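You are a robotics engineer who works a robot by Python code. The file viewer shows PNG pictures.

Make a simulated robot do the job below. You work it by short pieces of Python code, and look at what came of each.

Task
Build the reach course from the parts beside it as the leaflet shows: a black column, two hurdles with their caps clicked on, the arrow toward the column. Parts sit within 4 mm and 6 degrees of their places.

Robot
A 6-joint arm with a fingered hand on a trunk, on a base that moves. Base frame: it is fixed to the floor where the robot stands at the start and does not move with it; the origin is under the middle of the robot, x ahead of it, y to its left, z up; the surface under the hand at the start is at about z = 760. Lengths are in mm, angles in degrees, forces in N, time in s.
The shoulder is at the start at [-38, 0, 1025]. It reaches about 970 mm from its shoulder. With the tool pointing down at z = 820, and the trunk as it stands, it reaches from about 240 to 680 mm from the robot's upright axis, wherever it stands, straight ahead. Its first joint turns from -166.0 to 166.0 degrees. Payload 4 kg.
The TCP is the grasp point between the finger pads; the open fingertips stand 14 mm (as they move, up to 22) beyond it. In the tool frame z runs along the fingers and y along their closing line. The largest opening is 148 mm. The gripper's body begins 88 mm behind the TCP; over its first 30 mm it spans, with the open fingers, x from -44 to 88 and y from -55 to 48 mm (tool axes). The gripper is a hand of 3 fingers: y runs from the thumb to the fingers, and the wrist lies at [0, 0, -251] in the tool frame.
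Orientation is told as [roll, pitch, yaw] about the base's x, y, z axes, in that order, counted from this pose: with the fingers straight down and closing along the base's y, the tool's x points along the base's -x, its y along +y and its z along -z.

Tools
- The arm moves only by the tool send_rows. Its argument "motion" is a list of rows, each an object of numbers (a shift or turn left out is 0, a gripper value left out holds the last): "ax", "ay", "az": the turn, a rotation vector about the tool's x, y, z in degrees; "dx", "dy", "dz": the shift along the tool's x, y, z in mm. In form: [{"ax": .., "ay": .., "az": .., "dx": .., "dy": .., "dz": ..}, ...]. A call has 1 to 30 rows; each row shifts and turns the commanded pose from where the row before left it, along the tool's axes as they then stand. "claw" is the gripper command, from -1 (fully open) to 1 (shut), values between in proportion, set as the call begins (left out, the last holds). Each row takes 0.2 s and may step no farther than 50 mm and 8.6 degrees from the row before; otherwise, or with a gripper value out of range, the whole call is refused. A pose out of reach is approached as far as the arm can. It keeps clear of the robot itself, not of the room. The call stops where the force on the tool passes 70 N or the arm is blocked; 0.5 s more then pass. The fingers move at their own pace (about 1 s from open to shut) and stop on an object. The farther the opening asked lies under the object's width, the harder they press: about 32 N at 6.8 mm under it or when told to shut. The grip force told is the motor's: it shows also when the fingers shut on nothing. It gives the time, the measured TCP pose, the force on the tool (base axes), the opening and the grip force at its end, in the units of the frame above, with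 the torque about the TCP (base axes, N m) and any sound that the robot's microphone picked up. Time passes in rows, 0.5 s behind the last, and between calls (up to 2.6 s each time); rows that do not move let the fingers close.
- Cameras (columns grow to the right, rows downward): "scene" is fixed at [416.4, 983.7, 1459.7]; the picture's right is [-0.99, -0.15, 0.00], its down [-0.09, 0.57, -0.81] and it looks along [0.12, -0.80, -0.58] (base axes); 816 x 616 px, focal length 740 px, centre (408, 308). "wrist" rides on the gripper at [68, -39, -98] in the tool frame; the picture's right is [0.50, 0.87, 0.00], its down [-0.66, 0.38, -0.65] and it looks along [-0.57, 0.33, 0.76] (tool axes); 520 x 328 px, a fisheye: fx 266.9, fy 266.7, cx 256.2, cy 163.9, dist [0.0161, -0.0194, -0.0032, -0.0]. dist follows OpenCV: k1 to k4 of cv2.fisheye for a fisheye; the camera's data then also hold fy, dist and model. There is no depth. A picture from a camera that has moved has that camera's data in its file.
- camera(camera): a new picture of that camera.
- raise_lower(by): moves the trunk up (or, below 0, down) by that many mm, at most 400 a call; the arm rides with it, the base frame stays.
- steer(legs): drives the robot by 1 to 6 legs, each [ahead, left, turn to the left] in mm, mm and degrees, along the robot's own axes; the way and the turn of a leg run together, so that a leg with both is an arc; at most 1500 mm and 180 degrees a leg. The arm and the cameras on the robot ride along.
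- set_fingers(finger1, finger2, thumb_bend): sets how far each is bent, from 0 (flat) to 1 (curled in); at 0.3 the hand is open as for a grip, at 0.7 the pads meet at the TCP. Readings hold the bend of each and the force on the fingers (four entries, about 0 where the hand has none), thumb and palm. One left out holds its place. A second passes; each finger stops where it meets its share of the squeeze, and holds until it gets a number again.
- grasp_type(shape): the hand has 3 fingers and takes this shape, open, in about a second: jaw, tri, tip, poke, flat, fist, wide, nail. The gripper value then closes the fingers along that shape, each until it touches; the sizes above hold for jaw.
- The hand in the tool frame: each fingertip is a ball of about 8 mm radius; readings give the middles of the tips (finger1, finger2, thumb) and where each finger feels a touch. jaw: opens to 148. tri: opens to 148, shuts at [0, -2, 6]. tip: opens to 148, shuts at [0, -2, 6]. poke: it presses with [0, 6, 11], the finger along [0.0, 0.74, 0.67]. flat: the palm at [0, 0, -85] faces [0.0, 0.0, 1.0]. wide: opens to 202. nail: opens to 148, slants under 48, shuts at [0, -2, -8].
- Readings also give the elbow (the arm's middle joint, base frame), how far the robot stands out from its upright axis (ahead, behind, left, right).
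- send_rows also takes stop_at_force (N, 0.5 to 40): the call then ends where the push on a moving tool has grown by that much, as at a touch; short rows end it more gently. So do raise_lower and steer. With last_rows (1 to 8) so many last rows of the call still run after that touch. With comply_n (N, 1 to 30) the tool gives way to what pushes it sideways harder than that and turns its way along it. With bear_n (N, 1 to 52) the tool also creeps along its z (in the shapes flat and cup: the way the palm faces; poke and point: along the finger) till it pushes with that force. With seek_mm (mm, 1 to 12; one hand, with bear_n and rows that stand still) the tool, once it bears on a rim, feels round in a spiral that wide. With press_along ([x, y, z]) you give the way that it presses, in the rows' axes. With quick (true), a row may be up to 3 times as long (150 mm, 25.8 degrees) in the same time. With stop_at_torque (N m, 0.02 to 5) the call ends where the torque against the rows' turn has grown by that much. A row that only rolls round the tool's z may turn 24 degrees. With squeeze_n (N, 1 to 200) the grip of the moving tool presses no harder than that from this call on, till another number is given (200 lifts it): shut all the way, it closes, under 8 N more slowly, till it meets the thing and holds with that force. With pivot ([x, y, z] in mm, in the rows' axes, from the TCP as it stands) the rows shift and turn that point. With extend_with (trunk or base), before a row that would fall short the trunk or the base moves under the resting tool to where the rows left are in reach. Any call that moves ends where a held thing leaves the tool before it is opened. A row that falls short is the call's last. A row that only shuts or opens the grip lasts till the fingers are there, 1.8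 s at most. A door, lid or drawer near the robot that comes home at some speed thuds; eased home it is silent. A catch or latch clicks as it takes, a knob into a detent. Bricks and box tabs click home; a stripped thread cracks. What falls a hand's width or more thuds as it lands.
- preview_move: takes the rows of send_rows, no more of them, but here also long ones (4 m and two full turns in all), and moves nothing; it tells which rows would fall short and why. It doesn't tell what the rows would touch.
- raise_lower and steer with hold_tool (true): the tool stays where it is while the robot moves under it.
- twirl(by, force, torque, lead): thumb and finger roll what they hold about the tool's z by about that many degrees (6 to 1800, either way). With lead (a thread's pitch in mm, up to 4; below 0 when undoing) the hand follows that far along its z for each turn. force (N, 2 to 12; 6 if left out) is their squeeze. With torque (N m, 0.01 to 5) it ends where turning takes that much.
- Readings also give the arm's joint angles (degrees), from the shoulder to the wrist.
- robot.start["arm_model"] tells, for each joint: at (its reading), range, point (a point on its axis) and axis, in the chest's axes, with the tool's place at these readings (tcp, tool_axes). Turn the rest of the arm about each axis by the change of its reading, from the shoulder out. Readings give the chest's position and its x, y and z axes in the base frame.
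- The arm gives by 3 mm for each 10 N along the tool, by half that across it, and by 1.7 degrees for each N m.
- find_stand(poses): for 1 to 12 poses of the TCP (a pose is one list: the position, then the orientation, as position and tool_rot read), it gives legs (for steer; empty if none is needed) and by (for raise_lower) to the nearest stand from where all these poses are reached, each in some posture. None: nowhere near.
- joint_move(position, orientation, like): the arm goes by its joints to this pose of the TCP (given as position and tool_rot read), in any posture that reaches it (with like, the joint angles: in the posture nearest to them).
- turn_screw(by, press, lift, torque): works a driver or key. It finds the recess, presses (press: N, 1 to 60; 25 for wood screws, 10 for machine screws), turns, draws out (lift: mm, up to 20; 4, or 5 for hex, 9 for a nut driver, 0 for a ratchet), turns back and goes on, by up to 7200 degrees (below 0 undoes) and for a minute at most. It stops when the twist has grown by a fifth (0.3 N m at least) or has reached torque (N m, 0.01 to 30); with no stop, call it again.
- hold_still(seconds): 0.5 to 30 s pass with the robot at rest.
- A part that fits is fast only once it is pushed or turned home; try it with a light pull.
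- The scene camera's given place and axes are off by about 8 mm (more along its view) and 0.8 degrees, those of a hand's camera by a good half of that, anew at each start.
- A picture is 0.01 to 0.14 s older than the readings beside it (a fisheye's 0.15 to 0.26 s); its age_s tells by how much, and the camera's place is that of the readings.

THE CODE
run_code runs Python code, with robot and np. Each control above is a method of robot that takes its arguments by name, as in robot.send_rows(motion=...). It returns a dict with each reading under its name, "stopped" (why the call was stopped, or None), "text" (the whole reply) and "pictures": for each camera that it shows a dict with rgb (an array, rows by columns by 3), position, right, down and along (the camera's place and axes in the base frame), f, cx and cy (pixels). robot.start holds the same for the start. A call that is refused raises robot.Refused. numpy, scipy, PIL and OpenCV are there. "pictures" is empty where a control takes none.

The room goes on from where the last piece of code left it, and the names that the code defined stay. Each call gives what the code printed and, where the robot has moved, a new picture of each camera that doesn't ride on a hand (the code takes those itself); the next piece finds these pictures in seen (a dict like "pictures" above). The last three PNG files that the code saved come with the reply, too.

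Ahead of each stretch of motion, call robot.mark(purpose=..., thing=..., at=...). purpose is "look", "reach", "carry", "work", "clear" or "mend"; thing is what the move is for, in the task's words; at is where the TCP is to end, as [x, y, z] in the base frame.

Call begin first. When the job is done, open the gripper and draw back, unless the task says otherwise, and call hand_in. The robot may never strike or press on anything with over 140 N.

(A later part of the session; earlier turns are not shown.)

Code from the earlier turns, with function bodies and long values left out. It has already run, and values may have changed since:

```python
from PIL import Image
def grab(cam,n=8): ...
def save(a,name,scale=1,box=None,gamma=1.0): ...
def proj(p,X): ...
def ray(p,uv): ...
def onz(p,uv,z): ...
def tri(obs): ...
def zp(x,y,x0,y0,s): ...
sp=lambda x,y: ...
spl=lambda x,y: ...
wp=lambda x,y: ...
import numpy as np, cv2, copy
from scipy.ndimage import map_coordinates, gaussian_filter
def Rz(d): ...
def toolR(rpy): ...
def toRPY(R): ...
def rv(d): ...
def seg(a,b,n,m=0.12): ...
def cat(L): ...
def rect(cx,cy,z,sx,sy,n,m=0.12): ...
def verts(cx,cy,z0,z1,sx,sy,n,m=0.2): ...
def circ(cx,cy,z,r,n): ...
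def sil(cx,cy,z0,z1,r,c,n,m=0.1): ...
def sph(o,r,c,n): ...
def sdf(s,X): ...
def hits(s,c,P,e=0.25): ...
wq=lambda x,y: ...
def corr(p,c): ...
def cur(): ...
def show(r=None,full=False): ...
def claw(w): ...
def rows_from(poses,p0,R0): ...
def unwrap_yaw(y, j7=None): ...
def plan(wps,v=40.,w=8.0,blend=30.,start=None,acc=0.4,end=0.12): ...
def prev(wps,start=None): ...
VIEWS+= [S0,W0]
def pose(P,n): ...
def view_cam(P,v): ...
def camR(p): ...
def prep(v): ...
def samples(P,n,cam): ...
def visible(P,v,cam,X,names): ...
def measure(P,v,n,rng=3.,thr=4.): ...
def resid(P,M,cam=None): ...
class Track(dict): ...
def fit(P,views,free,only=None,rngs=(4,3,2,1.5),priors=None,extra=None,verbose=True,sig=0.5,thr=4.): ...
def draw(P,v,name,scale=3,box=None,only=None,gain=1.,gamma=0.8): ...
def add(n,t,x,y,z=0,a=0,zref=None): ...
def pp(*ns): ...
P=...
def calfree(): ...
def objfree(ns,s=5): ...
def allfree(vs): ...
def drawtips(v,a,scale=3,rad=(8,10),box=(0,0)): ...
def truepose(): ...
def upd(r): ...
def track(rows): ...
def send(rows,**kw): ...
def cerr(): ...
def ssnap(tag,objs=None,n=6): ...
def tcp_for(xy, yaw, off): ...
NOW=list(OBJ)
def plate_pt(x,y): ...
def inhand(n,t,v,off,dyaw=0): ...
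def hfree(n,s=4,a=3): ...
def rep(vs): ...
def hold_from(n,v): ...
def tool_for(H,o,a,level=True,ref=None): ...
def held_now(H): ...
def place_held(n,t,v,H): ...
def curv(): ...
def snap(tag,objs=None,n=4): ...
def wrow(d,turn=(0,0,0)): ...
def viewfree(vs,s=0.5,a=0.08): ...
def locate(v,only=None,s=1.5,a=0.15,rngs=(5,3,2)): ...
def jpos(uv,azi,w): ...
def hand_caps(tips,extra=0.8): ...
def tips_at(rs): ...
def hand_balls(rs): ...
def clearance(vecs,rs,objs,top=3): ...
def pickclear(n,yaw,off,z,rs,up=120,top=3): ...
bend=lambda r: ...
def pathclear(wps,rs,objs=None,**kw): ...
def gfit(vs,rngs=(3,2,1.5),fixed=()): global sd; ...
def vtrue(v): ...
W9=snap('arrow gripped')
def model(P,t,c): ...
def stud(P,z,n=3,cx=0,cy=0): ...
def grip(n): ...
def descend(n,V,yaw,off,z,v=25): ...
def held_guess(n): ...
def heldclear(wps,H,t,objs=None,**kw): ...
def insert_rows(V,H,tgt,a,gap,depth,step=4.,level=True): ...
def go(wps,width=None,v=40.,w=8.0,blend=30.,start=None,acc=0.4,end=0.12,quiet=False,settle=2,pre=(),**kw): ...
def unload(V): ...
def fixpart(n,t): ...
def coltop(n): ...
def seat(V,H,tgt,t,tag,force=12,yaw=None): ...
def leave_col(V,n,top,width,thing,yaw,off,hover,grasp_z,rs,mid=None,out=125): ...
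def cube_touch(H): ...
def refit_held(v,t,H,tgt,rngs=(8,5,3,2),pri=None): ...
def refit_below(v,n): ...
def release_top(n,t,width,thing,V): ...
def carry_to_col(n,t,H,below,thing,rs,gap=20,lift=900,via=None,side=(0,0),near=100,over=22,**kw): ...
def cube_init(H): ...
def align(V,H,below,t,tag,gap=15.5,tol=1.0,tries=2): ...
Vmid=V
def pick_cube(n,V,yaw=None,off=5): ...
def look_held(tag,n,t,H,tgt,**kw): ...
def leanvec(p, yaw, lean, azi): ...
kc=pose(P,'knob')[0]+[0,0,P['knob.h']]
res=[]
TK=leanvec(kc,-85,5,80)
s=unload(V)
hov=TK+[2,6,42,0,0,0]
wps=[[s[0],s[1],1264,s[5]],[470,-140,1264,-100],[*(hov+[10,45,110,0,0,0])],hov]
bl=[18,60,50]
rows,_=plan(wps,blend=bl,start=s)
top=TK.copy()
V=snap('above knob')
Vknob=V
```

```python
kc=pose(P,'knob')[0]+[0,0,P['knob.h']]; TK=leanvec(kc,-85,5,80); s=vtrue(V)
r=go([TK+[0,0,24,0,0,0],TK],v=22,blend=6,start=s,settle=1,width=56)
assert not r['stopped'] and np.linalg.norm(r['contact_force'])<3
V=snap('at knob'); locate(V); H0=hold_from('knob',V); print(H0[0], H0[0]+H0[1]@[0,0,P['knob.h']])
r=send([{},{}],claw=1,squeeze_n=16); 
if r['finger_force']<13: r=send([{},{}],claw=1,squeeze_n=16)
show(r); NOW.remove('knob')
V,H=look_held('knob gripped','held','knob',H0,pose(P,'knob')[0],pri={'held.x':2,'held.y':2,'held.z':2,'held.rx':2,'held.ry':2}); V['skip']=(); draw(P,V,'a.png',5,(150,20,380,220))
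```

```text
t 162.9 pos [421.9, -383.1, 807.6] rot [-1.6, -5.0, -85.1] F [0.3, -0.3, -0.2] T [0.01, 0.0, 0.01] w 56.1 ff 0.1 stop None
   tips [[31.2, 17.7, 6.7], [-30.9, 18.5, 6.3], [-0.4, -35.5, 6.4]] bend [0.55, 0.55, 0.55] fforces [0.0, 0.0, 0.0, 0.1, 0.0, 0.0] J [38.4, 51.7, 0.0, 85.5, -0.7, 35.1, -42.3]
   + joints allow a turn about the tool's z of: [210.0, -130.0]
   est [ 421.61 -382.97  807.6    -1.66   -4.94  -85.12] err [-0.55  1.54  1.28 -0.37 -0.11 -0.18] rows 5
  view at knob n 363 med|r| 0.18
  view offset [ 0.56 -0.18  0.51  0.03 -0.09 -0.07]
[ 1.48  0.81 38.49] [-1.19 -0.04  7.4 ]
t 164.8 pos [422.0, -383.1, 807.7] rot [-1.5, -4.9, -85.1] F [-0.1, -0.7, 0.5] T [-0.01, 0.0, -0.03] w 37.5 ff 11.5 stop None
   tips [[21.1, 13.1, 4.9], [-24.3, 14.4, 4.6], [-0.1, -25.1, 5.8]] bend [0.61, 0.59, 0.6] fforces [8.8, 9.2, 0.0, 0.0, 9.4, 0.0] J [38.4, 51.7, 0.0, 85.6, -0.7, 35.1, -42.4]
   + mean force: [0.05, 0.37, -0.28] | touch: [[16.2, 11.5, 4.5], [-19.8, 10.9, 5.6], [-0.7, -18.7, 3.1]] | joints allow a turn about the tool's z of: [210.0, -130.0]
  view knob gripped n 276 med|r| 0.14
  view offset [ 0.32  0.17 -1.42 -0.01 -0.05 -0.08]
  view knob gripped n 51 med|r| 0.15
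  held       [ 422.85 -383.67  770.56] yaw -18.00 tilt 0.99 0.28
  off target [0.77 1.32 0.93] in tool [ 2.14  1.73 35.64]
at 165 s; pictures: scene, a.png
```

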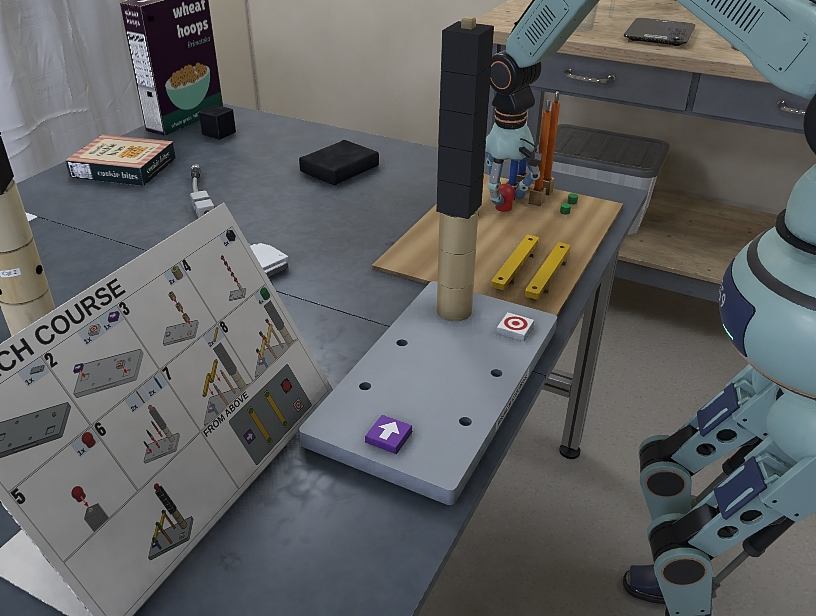

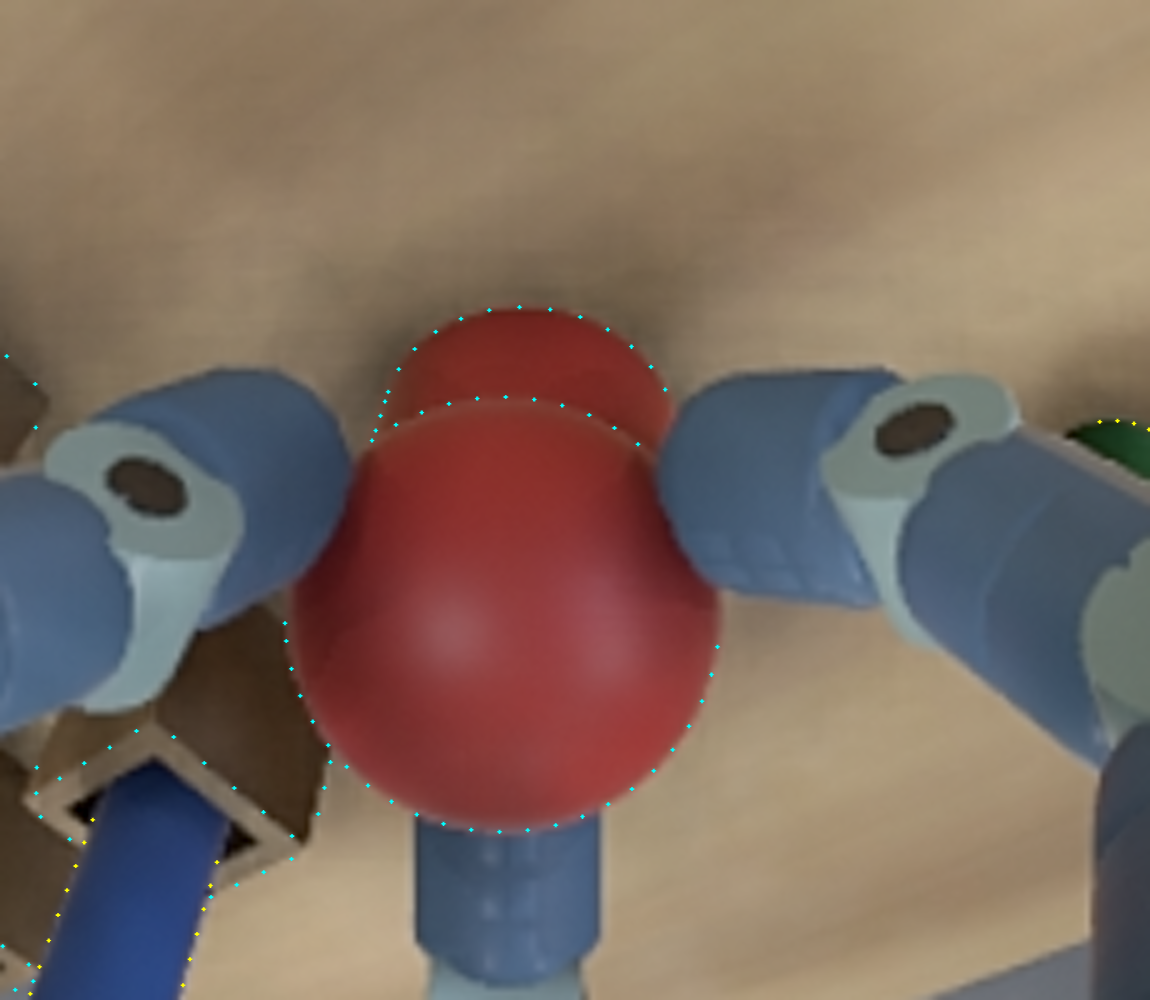

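```python
Vat=[v for v in VIEWS if v['tag']=='at knob'][0]
fit(P,[Vknob,Vat,Vmid,W9],{'knob.x':2,'knob.y':2,'knob.R':1,'knob.r':1,'knob.h':2},only=['knob'],rngs=(3,2,1.5)); pp('knob'); print(P['knob.R'],P['knob.r'],P['knob.h'])
H0=hold_from('knob',Vat); print(H0[0], H0[0]+H0[1]@[0,0,P['knob.h']])
KF={'held.x':2,'held.y':2,'held.z':2,'held.rx':2,'held.ry':2}
H=refit_held(V,'knob',H0,pose(P,'knob')[0],rngs=(5,3,2),pri=KF); print(H[0]+H[1]@[0,0,P['knob.h']])
draw(P,V,'a.png',5,(150,20,380,220))
```

```text
view above knob n 65 med|r| 0.18
  view at knob n 69 med|r| 0.25
  view above cubeMid n 68 med|r| 0.20
  view arrow gripped n 35 med|r| 0.29
  knob       [ 422.21 -385.03  769.63] yaw -18.00 tilt 0.00 0.00
20.567671340475503 16.662381381495663 31.239279279694564
[ 1.43  0.94 38.49] [-1.25  0.09  7.38]
  view knob gripped n 51 med|r| 0.16
  view knob gripped n 277 med|r| 0.15
  view offset [ 0.32  0.17 -1.42 -0.01 -0.05 -0.08]
  view knob gripped n 50 med|r| 0.13
  held       [ 422.72 -383.36  771.18] yaw -18.00 tilt 0.82 -0.03
  off target [0.51 1.67 1.55] in tool [ 2.4   1.62 35.  ]
[-0.68  0.59  3.93]
at 165 s; pictures: a.png
```

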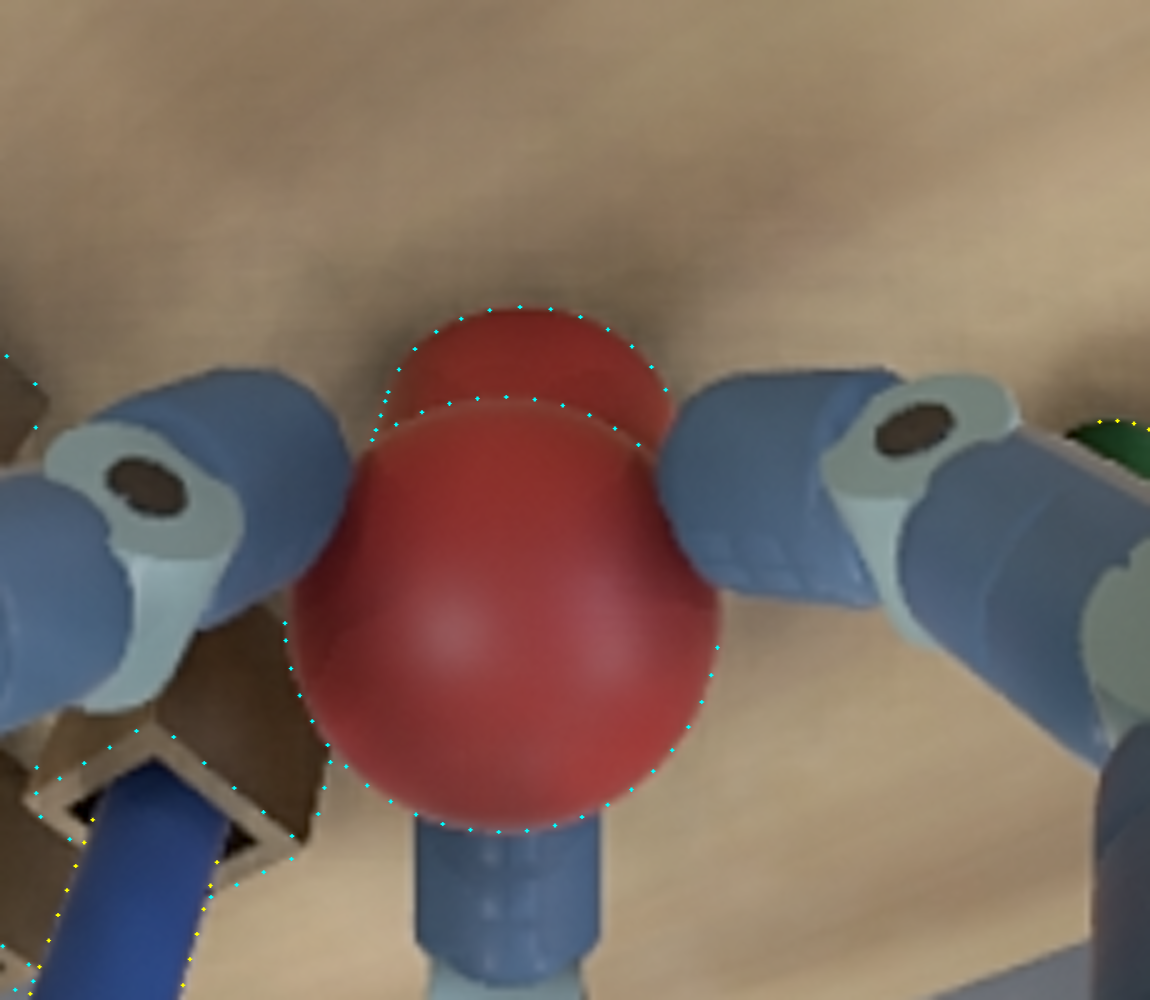

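```python
tgt=coltop('c8'); c=vtrue(V); T=np.r_[c[:3]+(tgt+[0,0,22]-pose(P,'held')[0]),c[3:]]; print(T)
wps=[c+[1,4,60,0,0,0],c+[15,60,190,0,0,0],T+[-10,-170,20,0,0,0],T+[0,0,20,0,0,0],T]; bl=[25,50,70,15]
print(pathclear(wps,26,blend=bl),heldclear(wps,H,'knob',blend=bl))
rows,_=plan(wps,blend=bl); print(robot.preview_move(motion=rows)['text'].split('\n')[0])
robot.mark(purpose='carry',thing='red knob',at=[T[0],T[1],T[2]-22])
r=go(wps,blend=bl,start=c)
V,H=look_held('knob over','held','knob',H,tgt,pri=KF,rngs=(7,5,3,2),s=2); V['skip']=(); print(H[0]+H[1]@[0,0,P['knob.h']]); draw(P,V,'a.png',3,gamma=0.6)
```

```text
[ 482.84   20.63 1277.8    -1.55   -4.91  -85.21]
[(17.9, 'palm', 'bl1'), (20.4, 'f2', 'hbl1'), (20.8, 'th', 'or1')] [(12.8, 'c8'), (24.5, 'hbl1'), (28.5, 'bl1')]
every row is in reach
t 169.5 pos [480.3, 21.9, 1278.8] rot [-1.6, -5.0, -85.1] F [0.6, -0.7, -0.4] T [-0.03, -0.03, 0.0] w 37.3 ff 11.0 stop None
   tips [[21.1, 13.1, 4.9], [-22.6, 15.5, 3.9], [-0.3, -24.2, 4.9]] bend [0.61, 0.59, 0.61] fforces [9.9, 9.6, 0.0, 0.0, 8.9, 0.0] J [-5.5, 13.1, 0.0, 67.6, -5.6, 94.0, 0.4]
   + mean force: [0.18, -0.08, -0.12] | touch: [[15.8, 11.3, 4.8], [-18.4, 12.1, 7.0], [0.3, -19.2, 3.8]] | joints allow a turn about the tool's z of: [170.0, -170.0]
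   est [ 479.98   21.92 1278.74   -1.63   -4.99  -85.11] err [-2.86  1.29  0.94 -0.08 -0.08  0.1 ] rows 21
  view knob over n 586 med|r| 0.15
  view offset [-1.3  -0.28  0.91  0.02 -0.18  0.03]
  view knob over n 51 med|r| 0.21
  held       [ 478.95   21.66 1243.65] yaw -17.88 tilt 1.14 3.16
  off target [-4.61  1.58 22.96] in tool [ 3.13  1.17 35.85]
[-0.82  1.73  4.87]
at 170 s; pictures: scene, a.png
```

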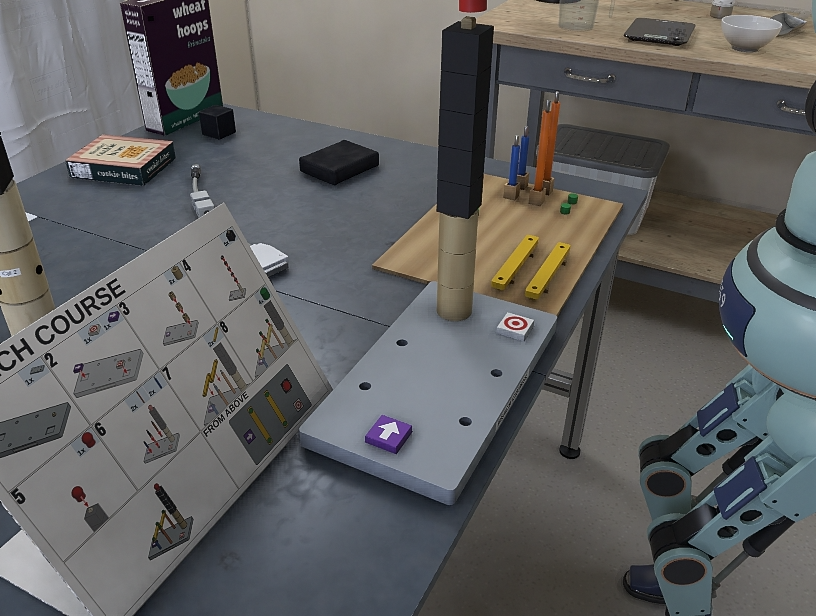

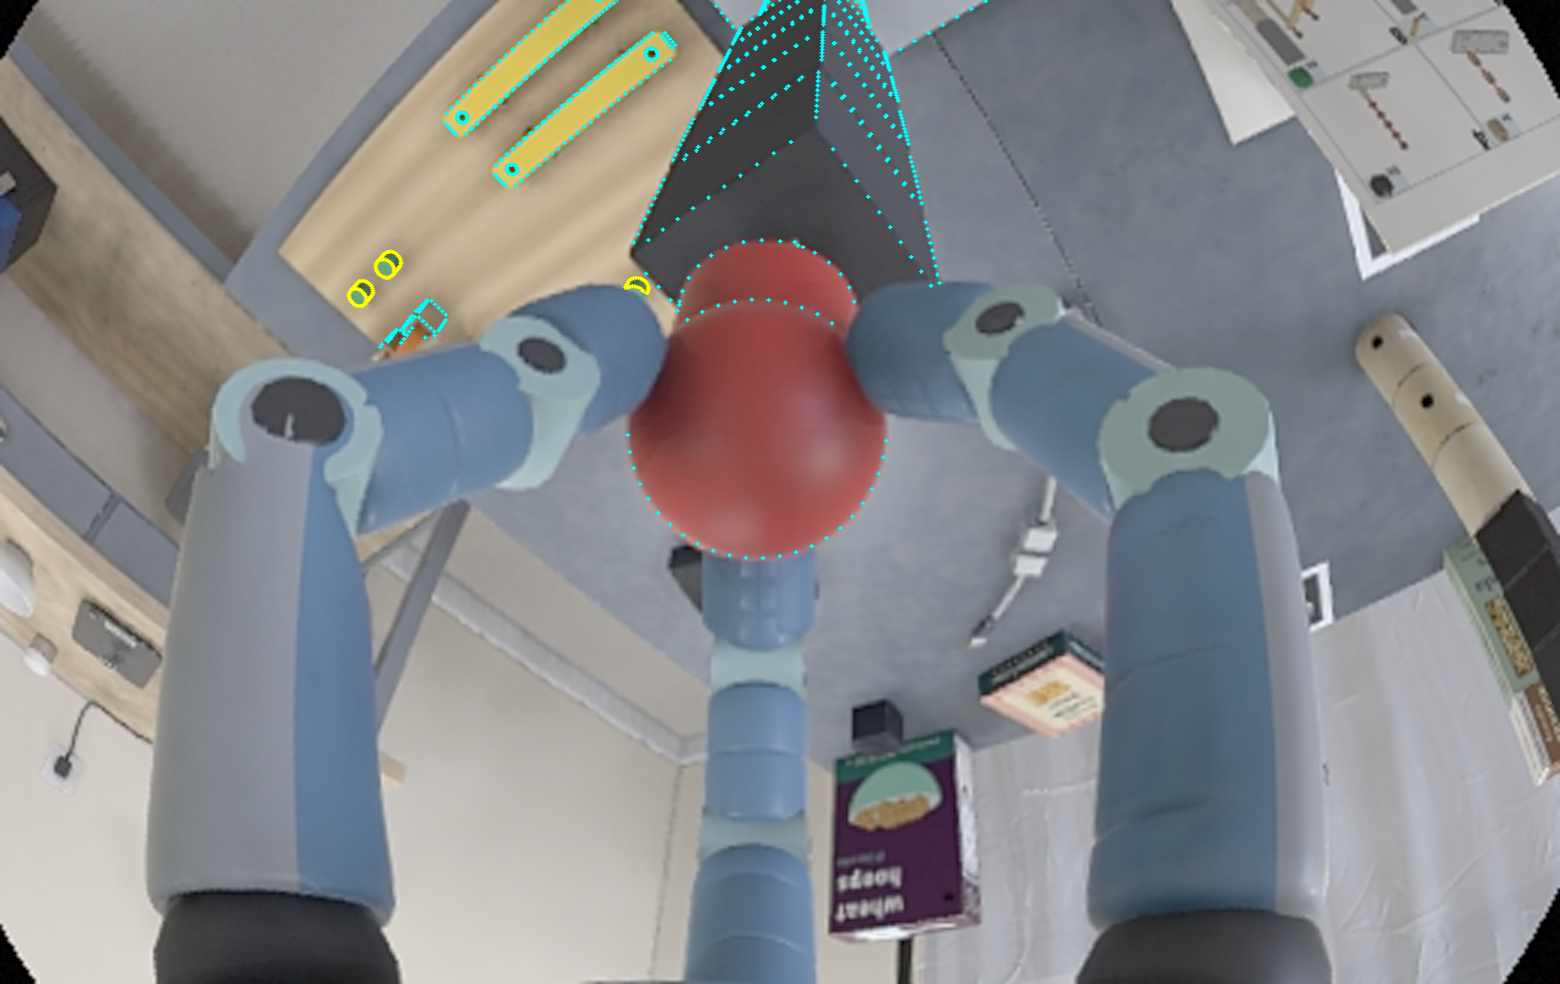

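```python
refit_below(V,'c8'); tgt=coltop('c8')
r=go([tool_for(H,tgt+[0,0,17.5],-18.0)],v=6,w=2,acc=1,end=1,start=vtrue(V))
V,H=look_held('knob al','held','knob',H,tgt,pri=KF); V['skip']=(); refit_below(V,'c8'); tgt=coltop('c8'); print(pose(P,'held')[0]-tgt,H[0]+H[1]@[0,0,P['knob.h']])
Sx=ssnap('Sk',objs=['c6','c7','c8','held'],n=8)
draw(P,Sx,'b.png',12,(425,0,505,70),gamma=0.6); draw(P,V,'a.png',5,(150,20,380,220),gamma=0.6)
```

```text
c8 moved [0.04 0.04 0.  ]
t 170.4 pos [484.3, 22.0, 1272.4] rot [1.0, -7.1, -85.4] F [-0.5, -0.1, -0.7] T [0.06, 0.0, 0.02] w 37.2 ff 10.6 stop None
   tips [[21.1, 13.1, 4.9], [-24.1, 15.9, 4.9], [-0.3, -24.2, 4.9]] bend [0.61, 0.59, 0.61] fforces [10.0, 10.1, 0.0, 0.0, 8.2, 0.0] J [-6.7, 11.7, 0.0, 70.8, -7.9, 89.9, 1.9]
   + mean force: [0.19, -0.08, -0.45] | touch: [[15.8, 11.7, 5.2], [-20.3, 11.1, 7.5], [-0.5, -17.5, 4.2]] | joints allow a turn about the tool's z of: [170.0, -170.0]
   est [ 484.02   22.05 1272.03    0.96   -7.09  -85.38] err [ 2.34  0.66 -2.09 -0.08  0.17  0.07] rows 2
  view knob al n 610 med|r| 0.16
  view offset [-2.17  0.29  1.5   0.03 -0.13  0.06]
  view knob al n 50 med|r| 0.20
  held       [ 483.55   21.65 1238.28] yaw -17.88 tilt 0.81 -0.15
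  off target [-0.05  1.53 17.59] in tool [ 3.51  0.97 35.1 ]
   c8 moved [0.01 0.01 0.  ]
[-0.07  1.52 17.59] [-0.7   1.32  4.15]
at 170 s; pictures: scene, b.png, a.png
```

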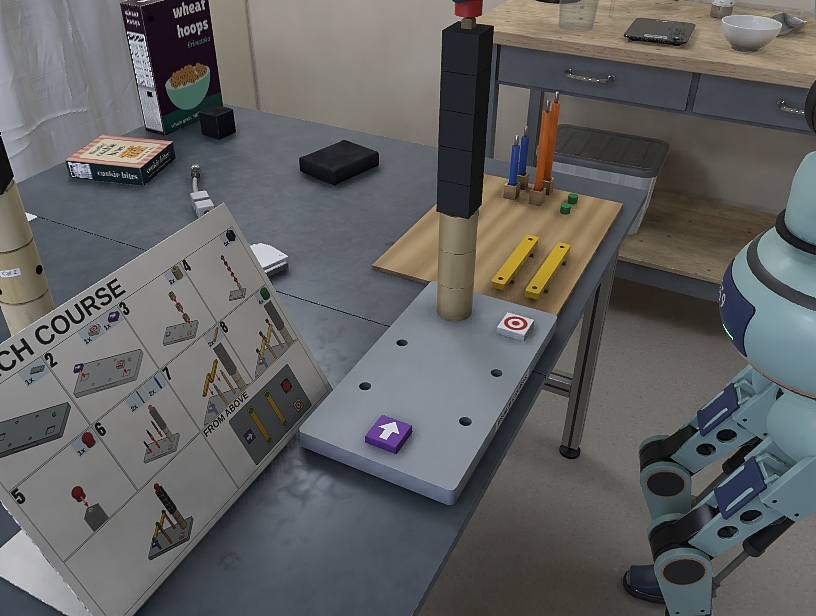

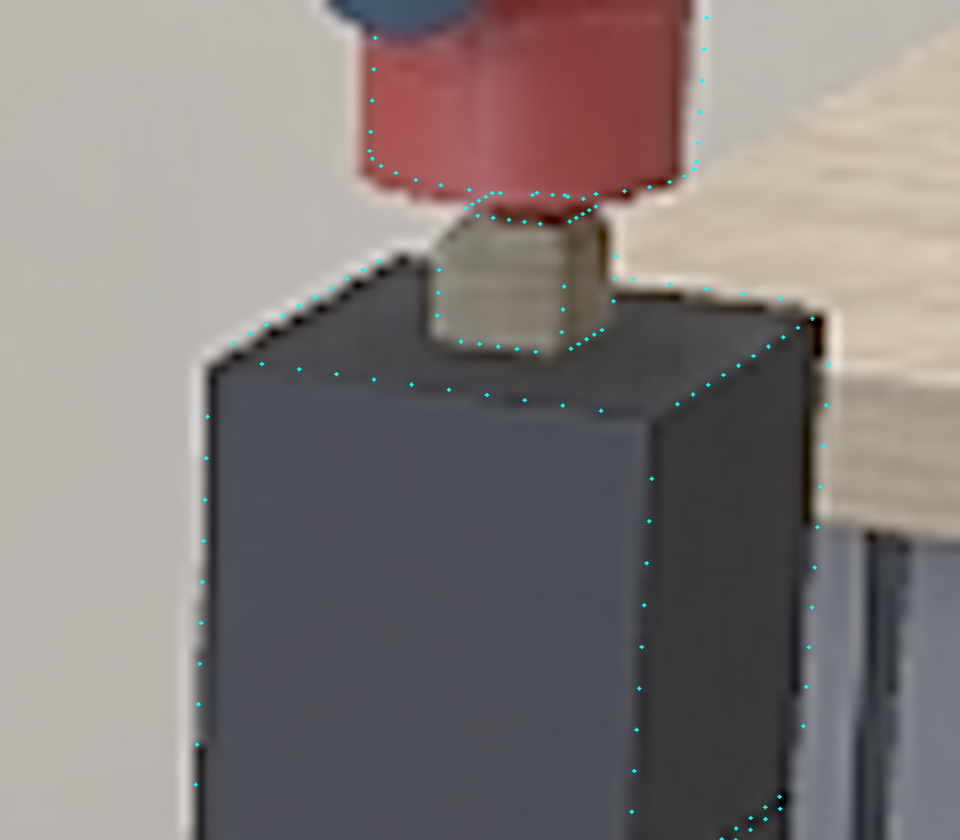

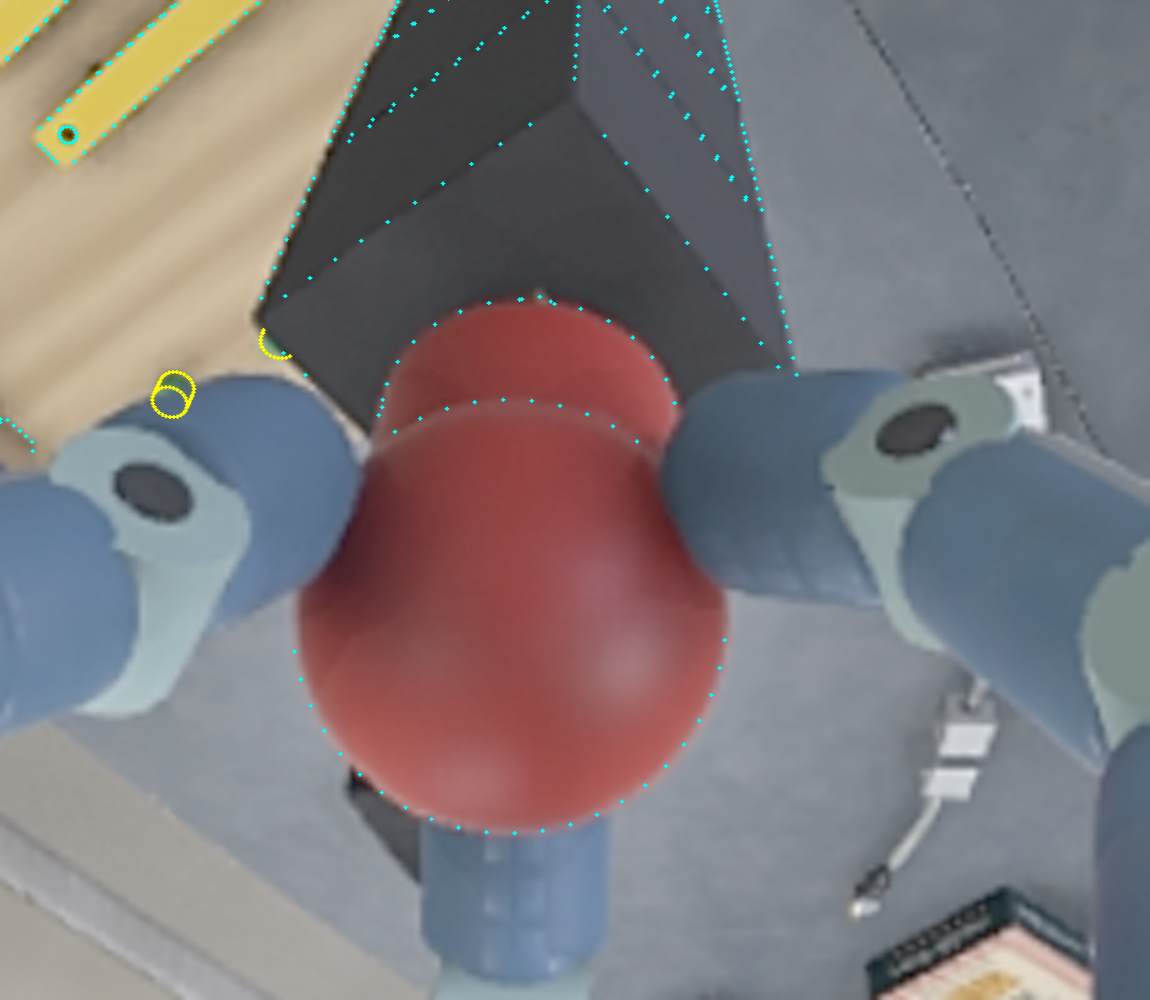

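```python
cs_keep={k:P[k] for k in P if k.startswith('cs')}
fit(P,[Sx],{'cs3':0.3,'cs4':0.3},only=['c7','c8'],rngs=(3,2),priors=cs_keep)
fit(P,[Sx,V],dict(KF,**{'knob.R':0.4,'knob.r':0.3,'knob.h':0.3}),only=['held'],rngs=(3,2,1.5),priors={}); pp('held'); print(P['knob.R'],P['knob.r'],P['knob.h'])
H=hold_from('held',V); print(pose(P,'held')[0]-tgt,H[0]+H[1]@[0,0,P['knob.h']])
draw(P,Sx,'b.png',12,(425,0,505,70),gamma=0.6); P.update(cs_keep)
```

```text
view Sk n 175 med|r| 0.21
  view Sk n 24 med|r| 0.28
  view knob al n 51 med|r| 0.21
  held       [ 484.05   21.12 1237.4 ] yaw -17.88 tilt 1.29 0.00
20.762386521795904 16.861141692663722 31.191284641689656
[ 0.43  0.99 16.7 ] [-1.41  1.73  5.19]
at 170 s; pictures: b.png
```

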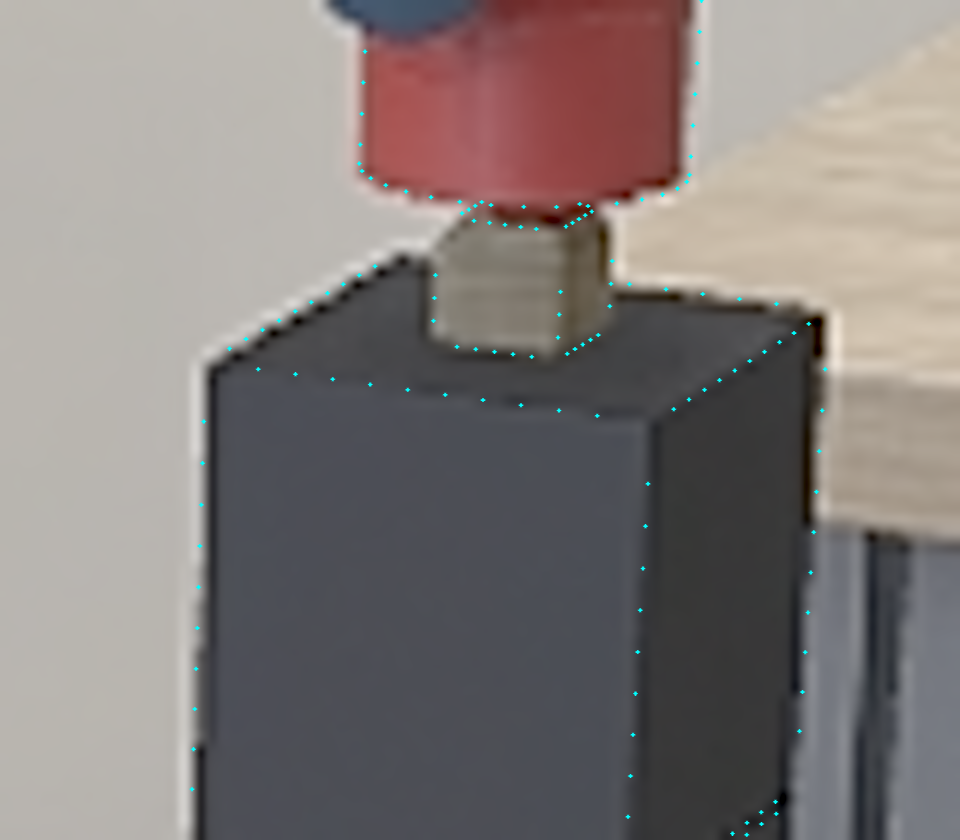

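```python
r=send(insert_rows(V,H,tgt,-18.0,13.8,18,step=3),stop_at_force=5); show(r)
V,H=look_held('knob seated','held','knob',H,tgt,pri=KF,rngs=(6,4,3,2),s=2); V['skip']=(); draw(P,V,'a.png',5,(150,20,380,220),gamma=0.6)
Sx=ssnap('Sk',objs=['c6','c7','c8','held'],n=4); draw(P,Sx,'b.png',12,(425,0,505,70),gamma=0.6)
```

```text
t 171.9 pos [483.2, 19.7, 1266.9] rot [0.6, -8.6, -85.3] F [0.2, 0.4, 0.1] T [-0.02, -0.03, 0.06] w 37.2 ff 14.8 stop stopped in row 5: the force on the tool changed by as much as was asked; the commanded pose now lies on the row's line, as far along as the tool got
   tips [[19.6, 12.9, 5.3], [-24.1, 15.9, 4.9], [0.0, -22.4, 4.8]] bend [0.62, 0.6, 0.61] fforces [13.3, 14.3, 0.0, 0.0, 11.8, 0.0] J [-7.3, 11.8, 0.0, 71.9, -9.3, 89.3, 2.6]
   + touch: [[15.5, 11.7, 5.2], [-20.2, 12.8, 6.7], [-0.4, -18.3, 4.6]] | joints allow a turn about the tool's z of: [170.0, -170.0] | stopped in row 5: the force on the tool changed by as much as was asked; the commanded pose now lies on the row's line, as far along as the tool got
  view knob seated n 641 med|r| 0.17
  view offset [-0.56  1.96  0.2   0.03 -0.07  0.06]
  view knob seated n 49 med|r| 0.15
  held       [ 483.69   19.88 1231.53] yaw -17.83 tilt 0.09 1.65
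  off target [ 0.07 -0.25 10.84] in tool [ 3.36  0.92 35.44]
at 172 s; pictures: scene, a.png, b.png
```

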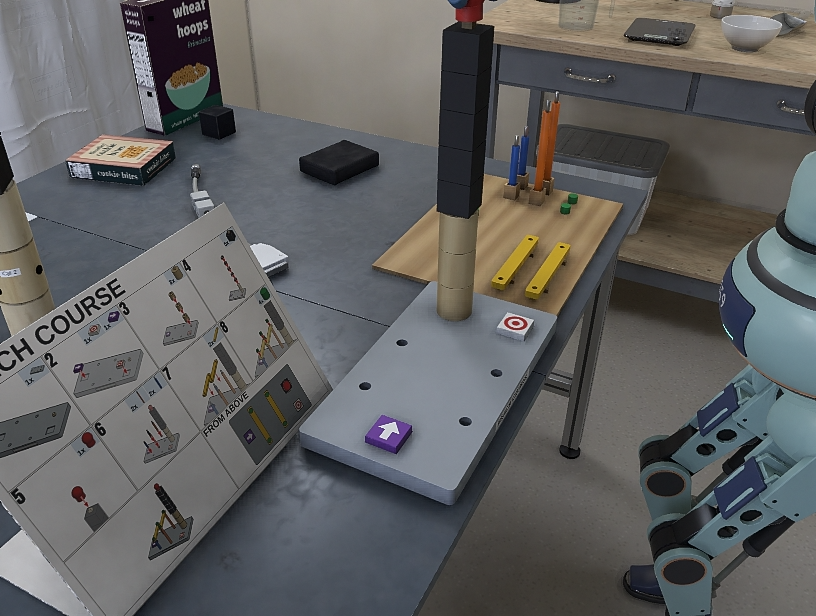

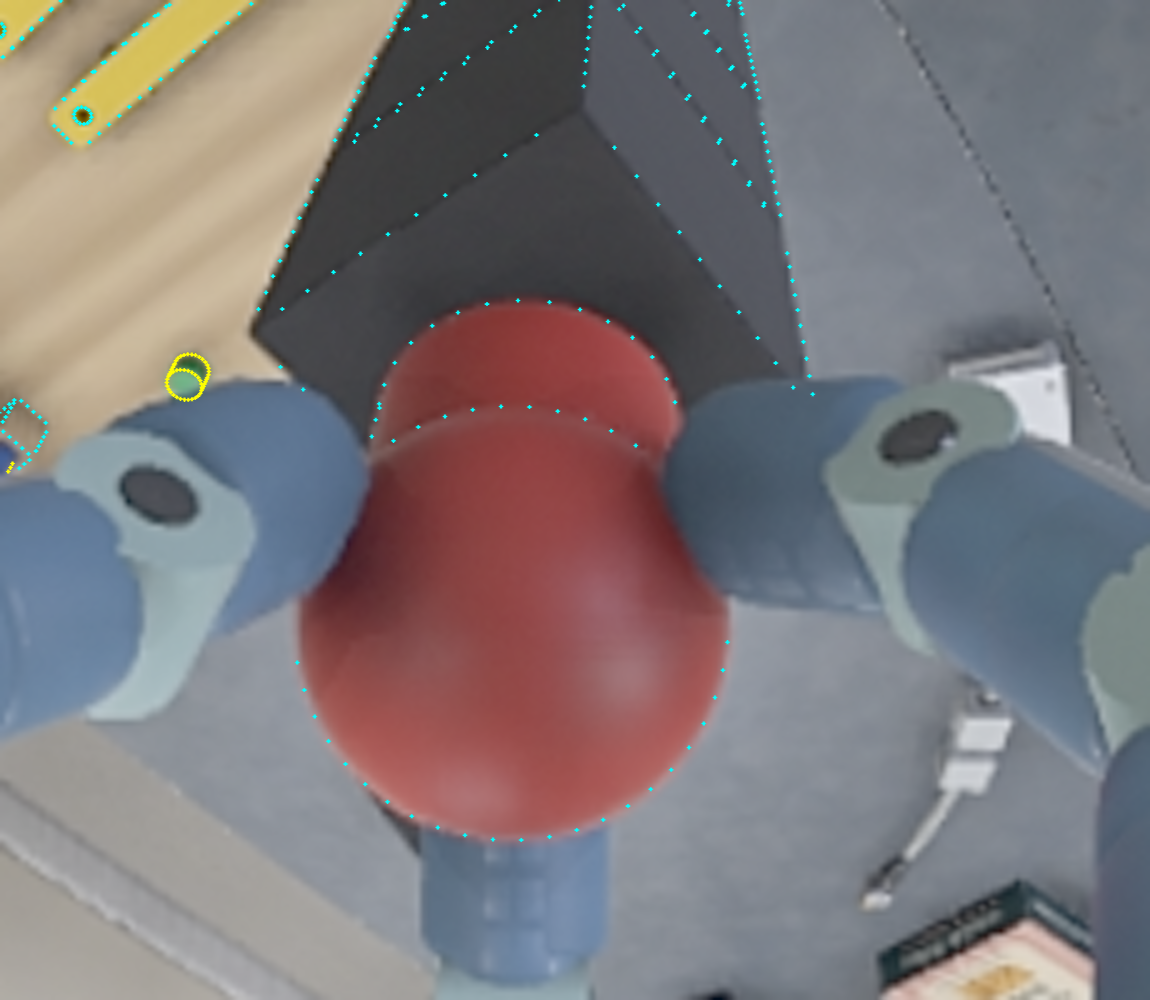

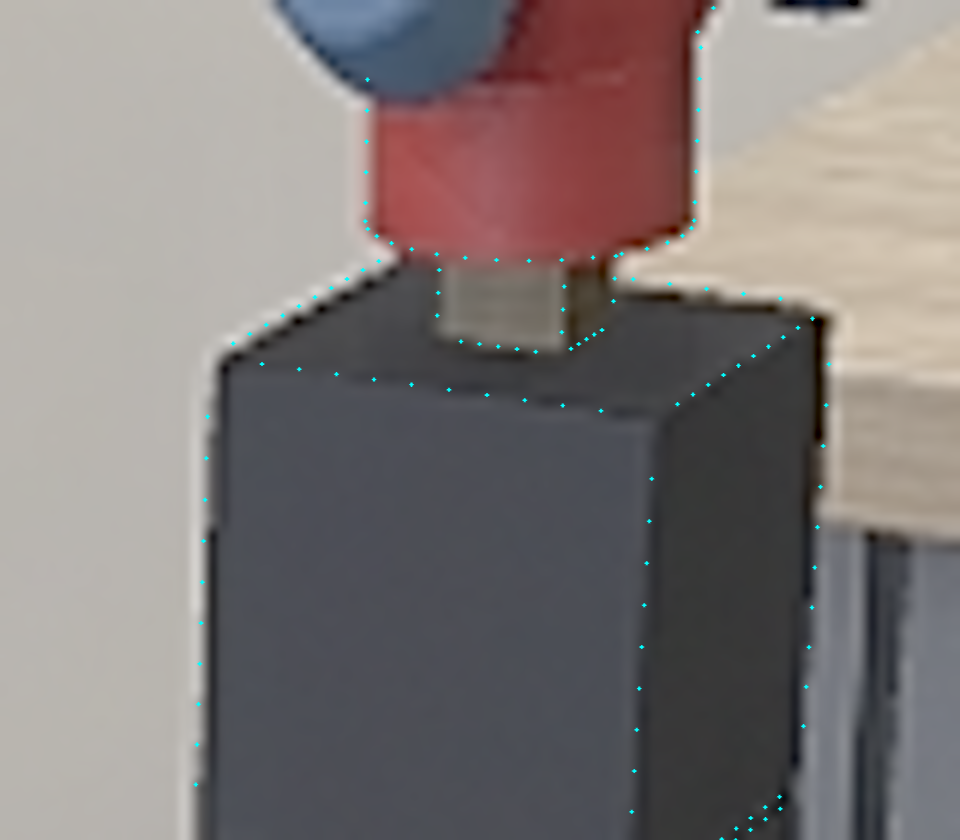

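```python
Val=[v for v in VIEWS if v['tag']=='knob al'][0]
Sx=ssnap('Sk',objs=[n for n in NOW if n[0]=='c' and n[1].isdigit()]+['held'],n=10)
colN=['c%d'%i for i in range(1,9)]
def col_scene(S):
    out=[]
    for n in colN:
        k=P[n+'.x']; fit(P,[S],{n+'.x':3},only=[n],rngs=(2,1.5),verbose=False,priors={}); out.append(P[n+'.x']-k); P[n+'.x']=k
    return np.array(out)
print('scene now',col_scene(Sx))
for v in(Val,V):
    keep=dict(P); locate(v,only=[n for n in NOW if n not in colN],s=2)
    for n in('c8','c7','c6'):
        o=pose(P,n)[0].copy(); fit(P,[v],{n+'.x':3,n+'.y':3,n+'.a':3},only=[n],rngs=(4,3,2),verbose=False,priors={}); print(v['tag'],n,pose(P,n)[0]-o,round(P[n+'.a'],2))
    P.clear(); P.update(keep)
a=V['rgb'][90:200,195:310]; g=a[...,0]; hp=g-gaussian_filter(g,2.5); Image.fromarray(np.clip(cv2.resize(hp,None,fx=10,fy=10,interpolation=cv2.INTER_CUBIC)*25+128,0,255).astype(np.uint8)).save('a.png')
```

```text
scene now [-0.27  0.65  0.3   0.34  0.16  0.05  0.02 -0.19]
  view knob al n 425 med|r| 0.17
  view offset [-1.13  0.22  1.88  0.07 -0.02  0.05]
knob al c8 [ 0.89 -0.04  0.  ] -17.94
knob al c7 [0.85 0.02 0.  ] -18.73
knob al c6 [0.79 0.17 0.  ] -18.97
  view knob seated n 453 med|r| 0.17
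  view offset [ 0.23  1.37  0.62  0.1  -0.01  0.01]
knob seated c8 [ 0.7  -0.59  0.  ] -18.43
knob seated c7 [ 0.75 -0.46  0.  ] -18.75
knob seated c6 [ 0.93 -0.2   0.  ] -19.65
at 172 s; pictures: a.png
```

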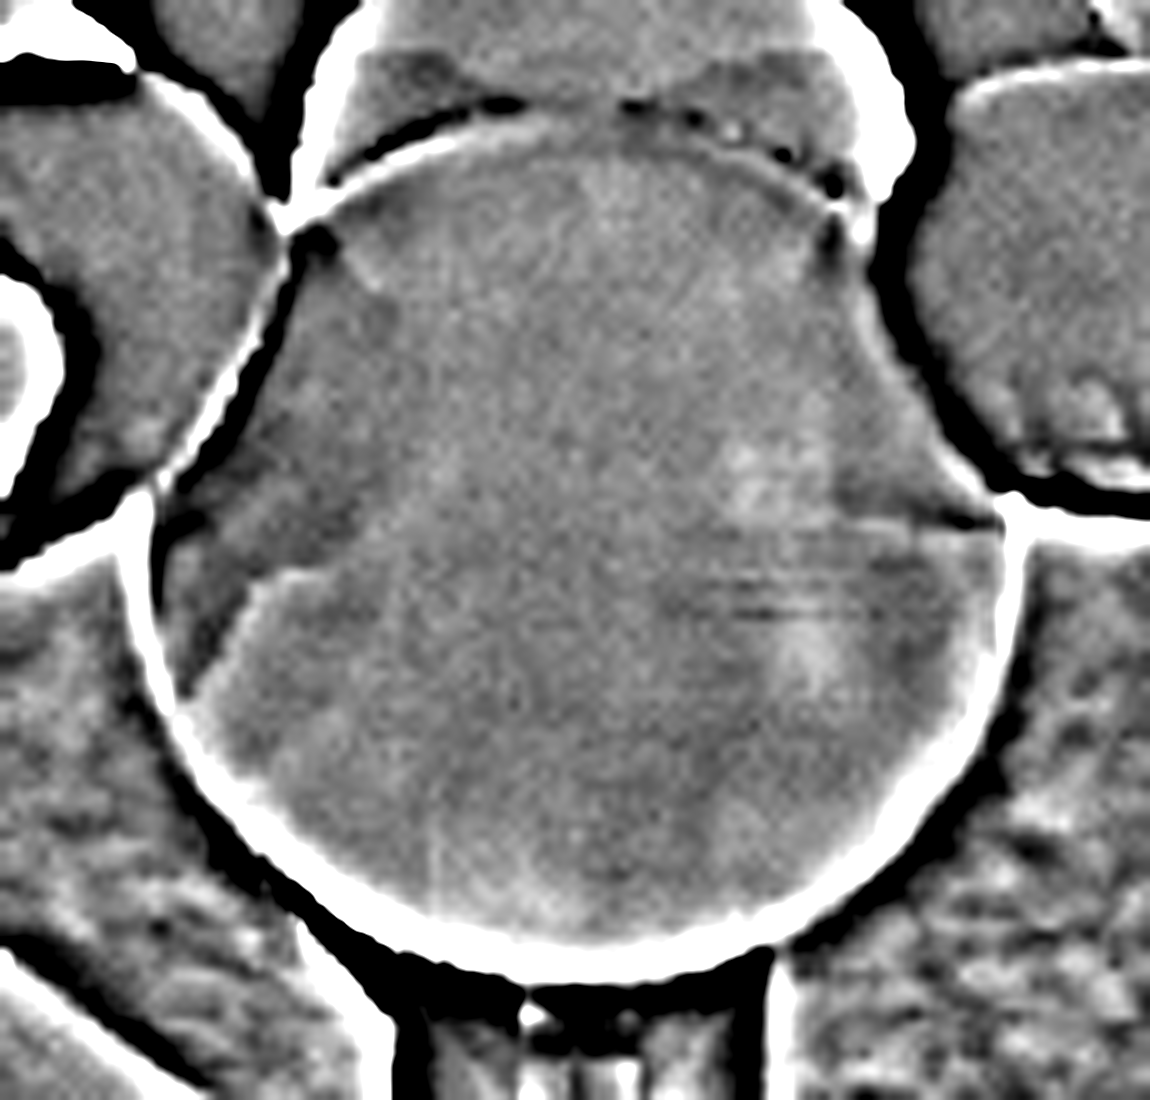

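```python
def twist_rows(V,piv,steps):
    """steps: (turn about the vertical through piv, dx, dy, dz), cumulative"""
    s=vtrue(V); p0=s[:3]; R0=toolR(s[3:]); out=[]
    for a,dx,dy,dz in steps: out.append((piv+Rz(a)@(p0-piv)+[dx,dy,dz],Rz(a)@R0))
    return rows_from(out,p0,R0)
robot.mark(purpose='work',thing='red knob',at=[483,20,1256])
piv=pose(P,'held')[0].copy()
r=send(twist_rows(V,piv,[(3.5,0.1,0.2,0.6),(7,0.1,0.4,0.8),(10,0.1,0.4,0.8)]+[(10,0.1,0.4,0.8-2.5*i) for i in range(1,7)]),stop_at_force=5); show(r)
V,H=look_held('knob try2','held','knob',H,tgt,pri=KF,rngs=(6,4,3,2),s=2); V['skip']=()
keep=dict(P); fit(P,[V],{'c8.x':3,'c8.y':3,'c8.a':3},only=['c8'],rngs=(4,3,2),verbose=False,priors={}); pp('c8'); P.clear(); P.update(keep)
Sx=ssnap('Sk',objs=['c6','c7','c8','held'],n=4); draw(P,Sx,'b.png',12,(425,0,505,70),gamma=0.6)
```

```text
t 174.4 pos [481.2, 22.3, 1257.0] rot [0.6, -8.5, -75.6] F [0.4, 0.1, 2.1] T [-0.05, -0.05, -0.03] w 38.1 ff 15.9 stop stopped in row 9: the force on the tool changed by as much as was asked; the commanded pose now lies on the row's line, as far along as the tool got
   tips [[19.5, 13.5, 4.6], [-23.0, 16.3, 4.8], [0.0, -22.4, 4.8]] bend [0.62, 0.6, 0.61] fforces [14.1, 15.5, 0.0, 0.0, 12.3, 0.0] J [-7.3, 10.4, 0.0, 75.5, -9.3, 85.6, -6.6]
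   + touch: [[15.4, 12.1, 3.6], [-19.5, 13.1, 5.7], [-0.3, -17.8, 4.4]] | joints allow a turn about the tool's z of: [180.0, -160.0] | stopped in row 9: the force on the tool changed by as much as was asked; the commanded pose now lies on the row's line, as far along as the tool got
  view knob try2 n 822 med|r| 0.18
  view offset [-0.6  -0.03  0.78  0.07 -0.22  0.02]
  view knob try2 n 51 med|r| 0.16
  held       [ 483.53   20.26 1222.36] yaw -8.19 tilt 0.22 0.64
  off target [-0.09  0.13  1.67] in tool [ 3.24  1.55 34.84]
  c8         [ 483.55   20.3  1171.29] yaw -16.71 tilt 0.00 0.00
at 174 s; pictures: scene, b.png
```

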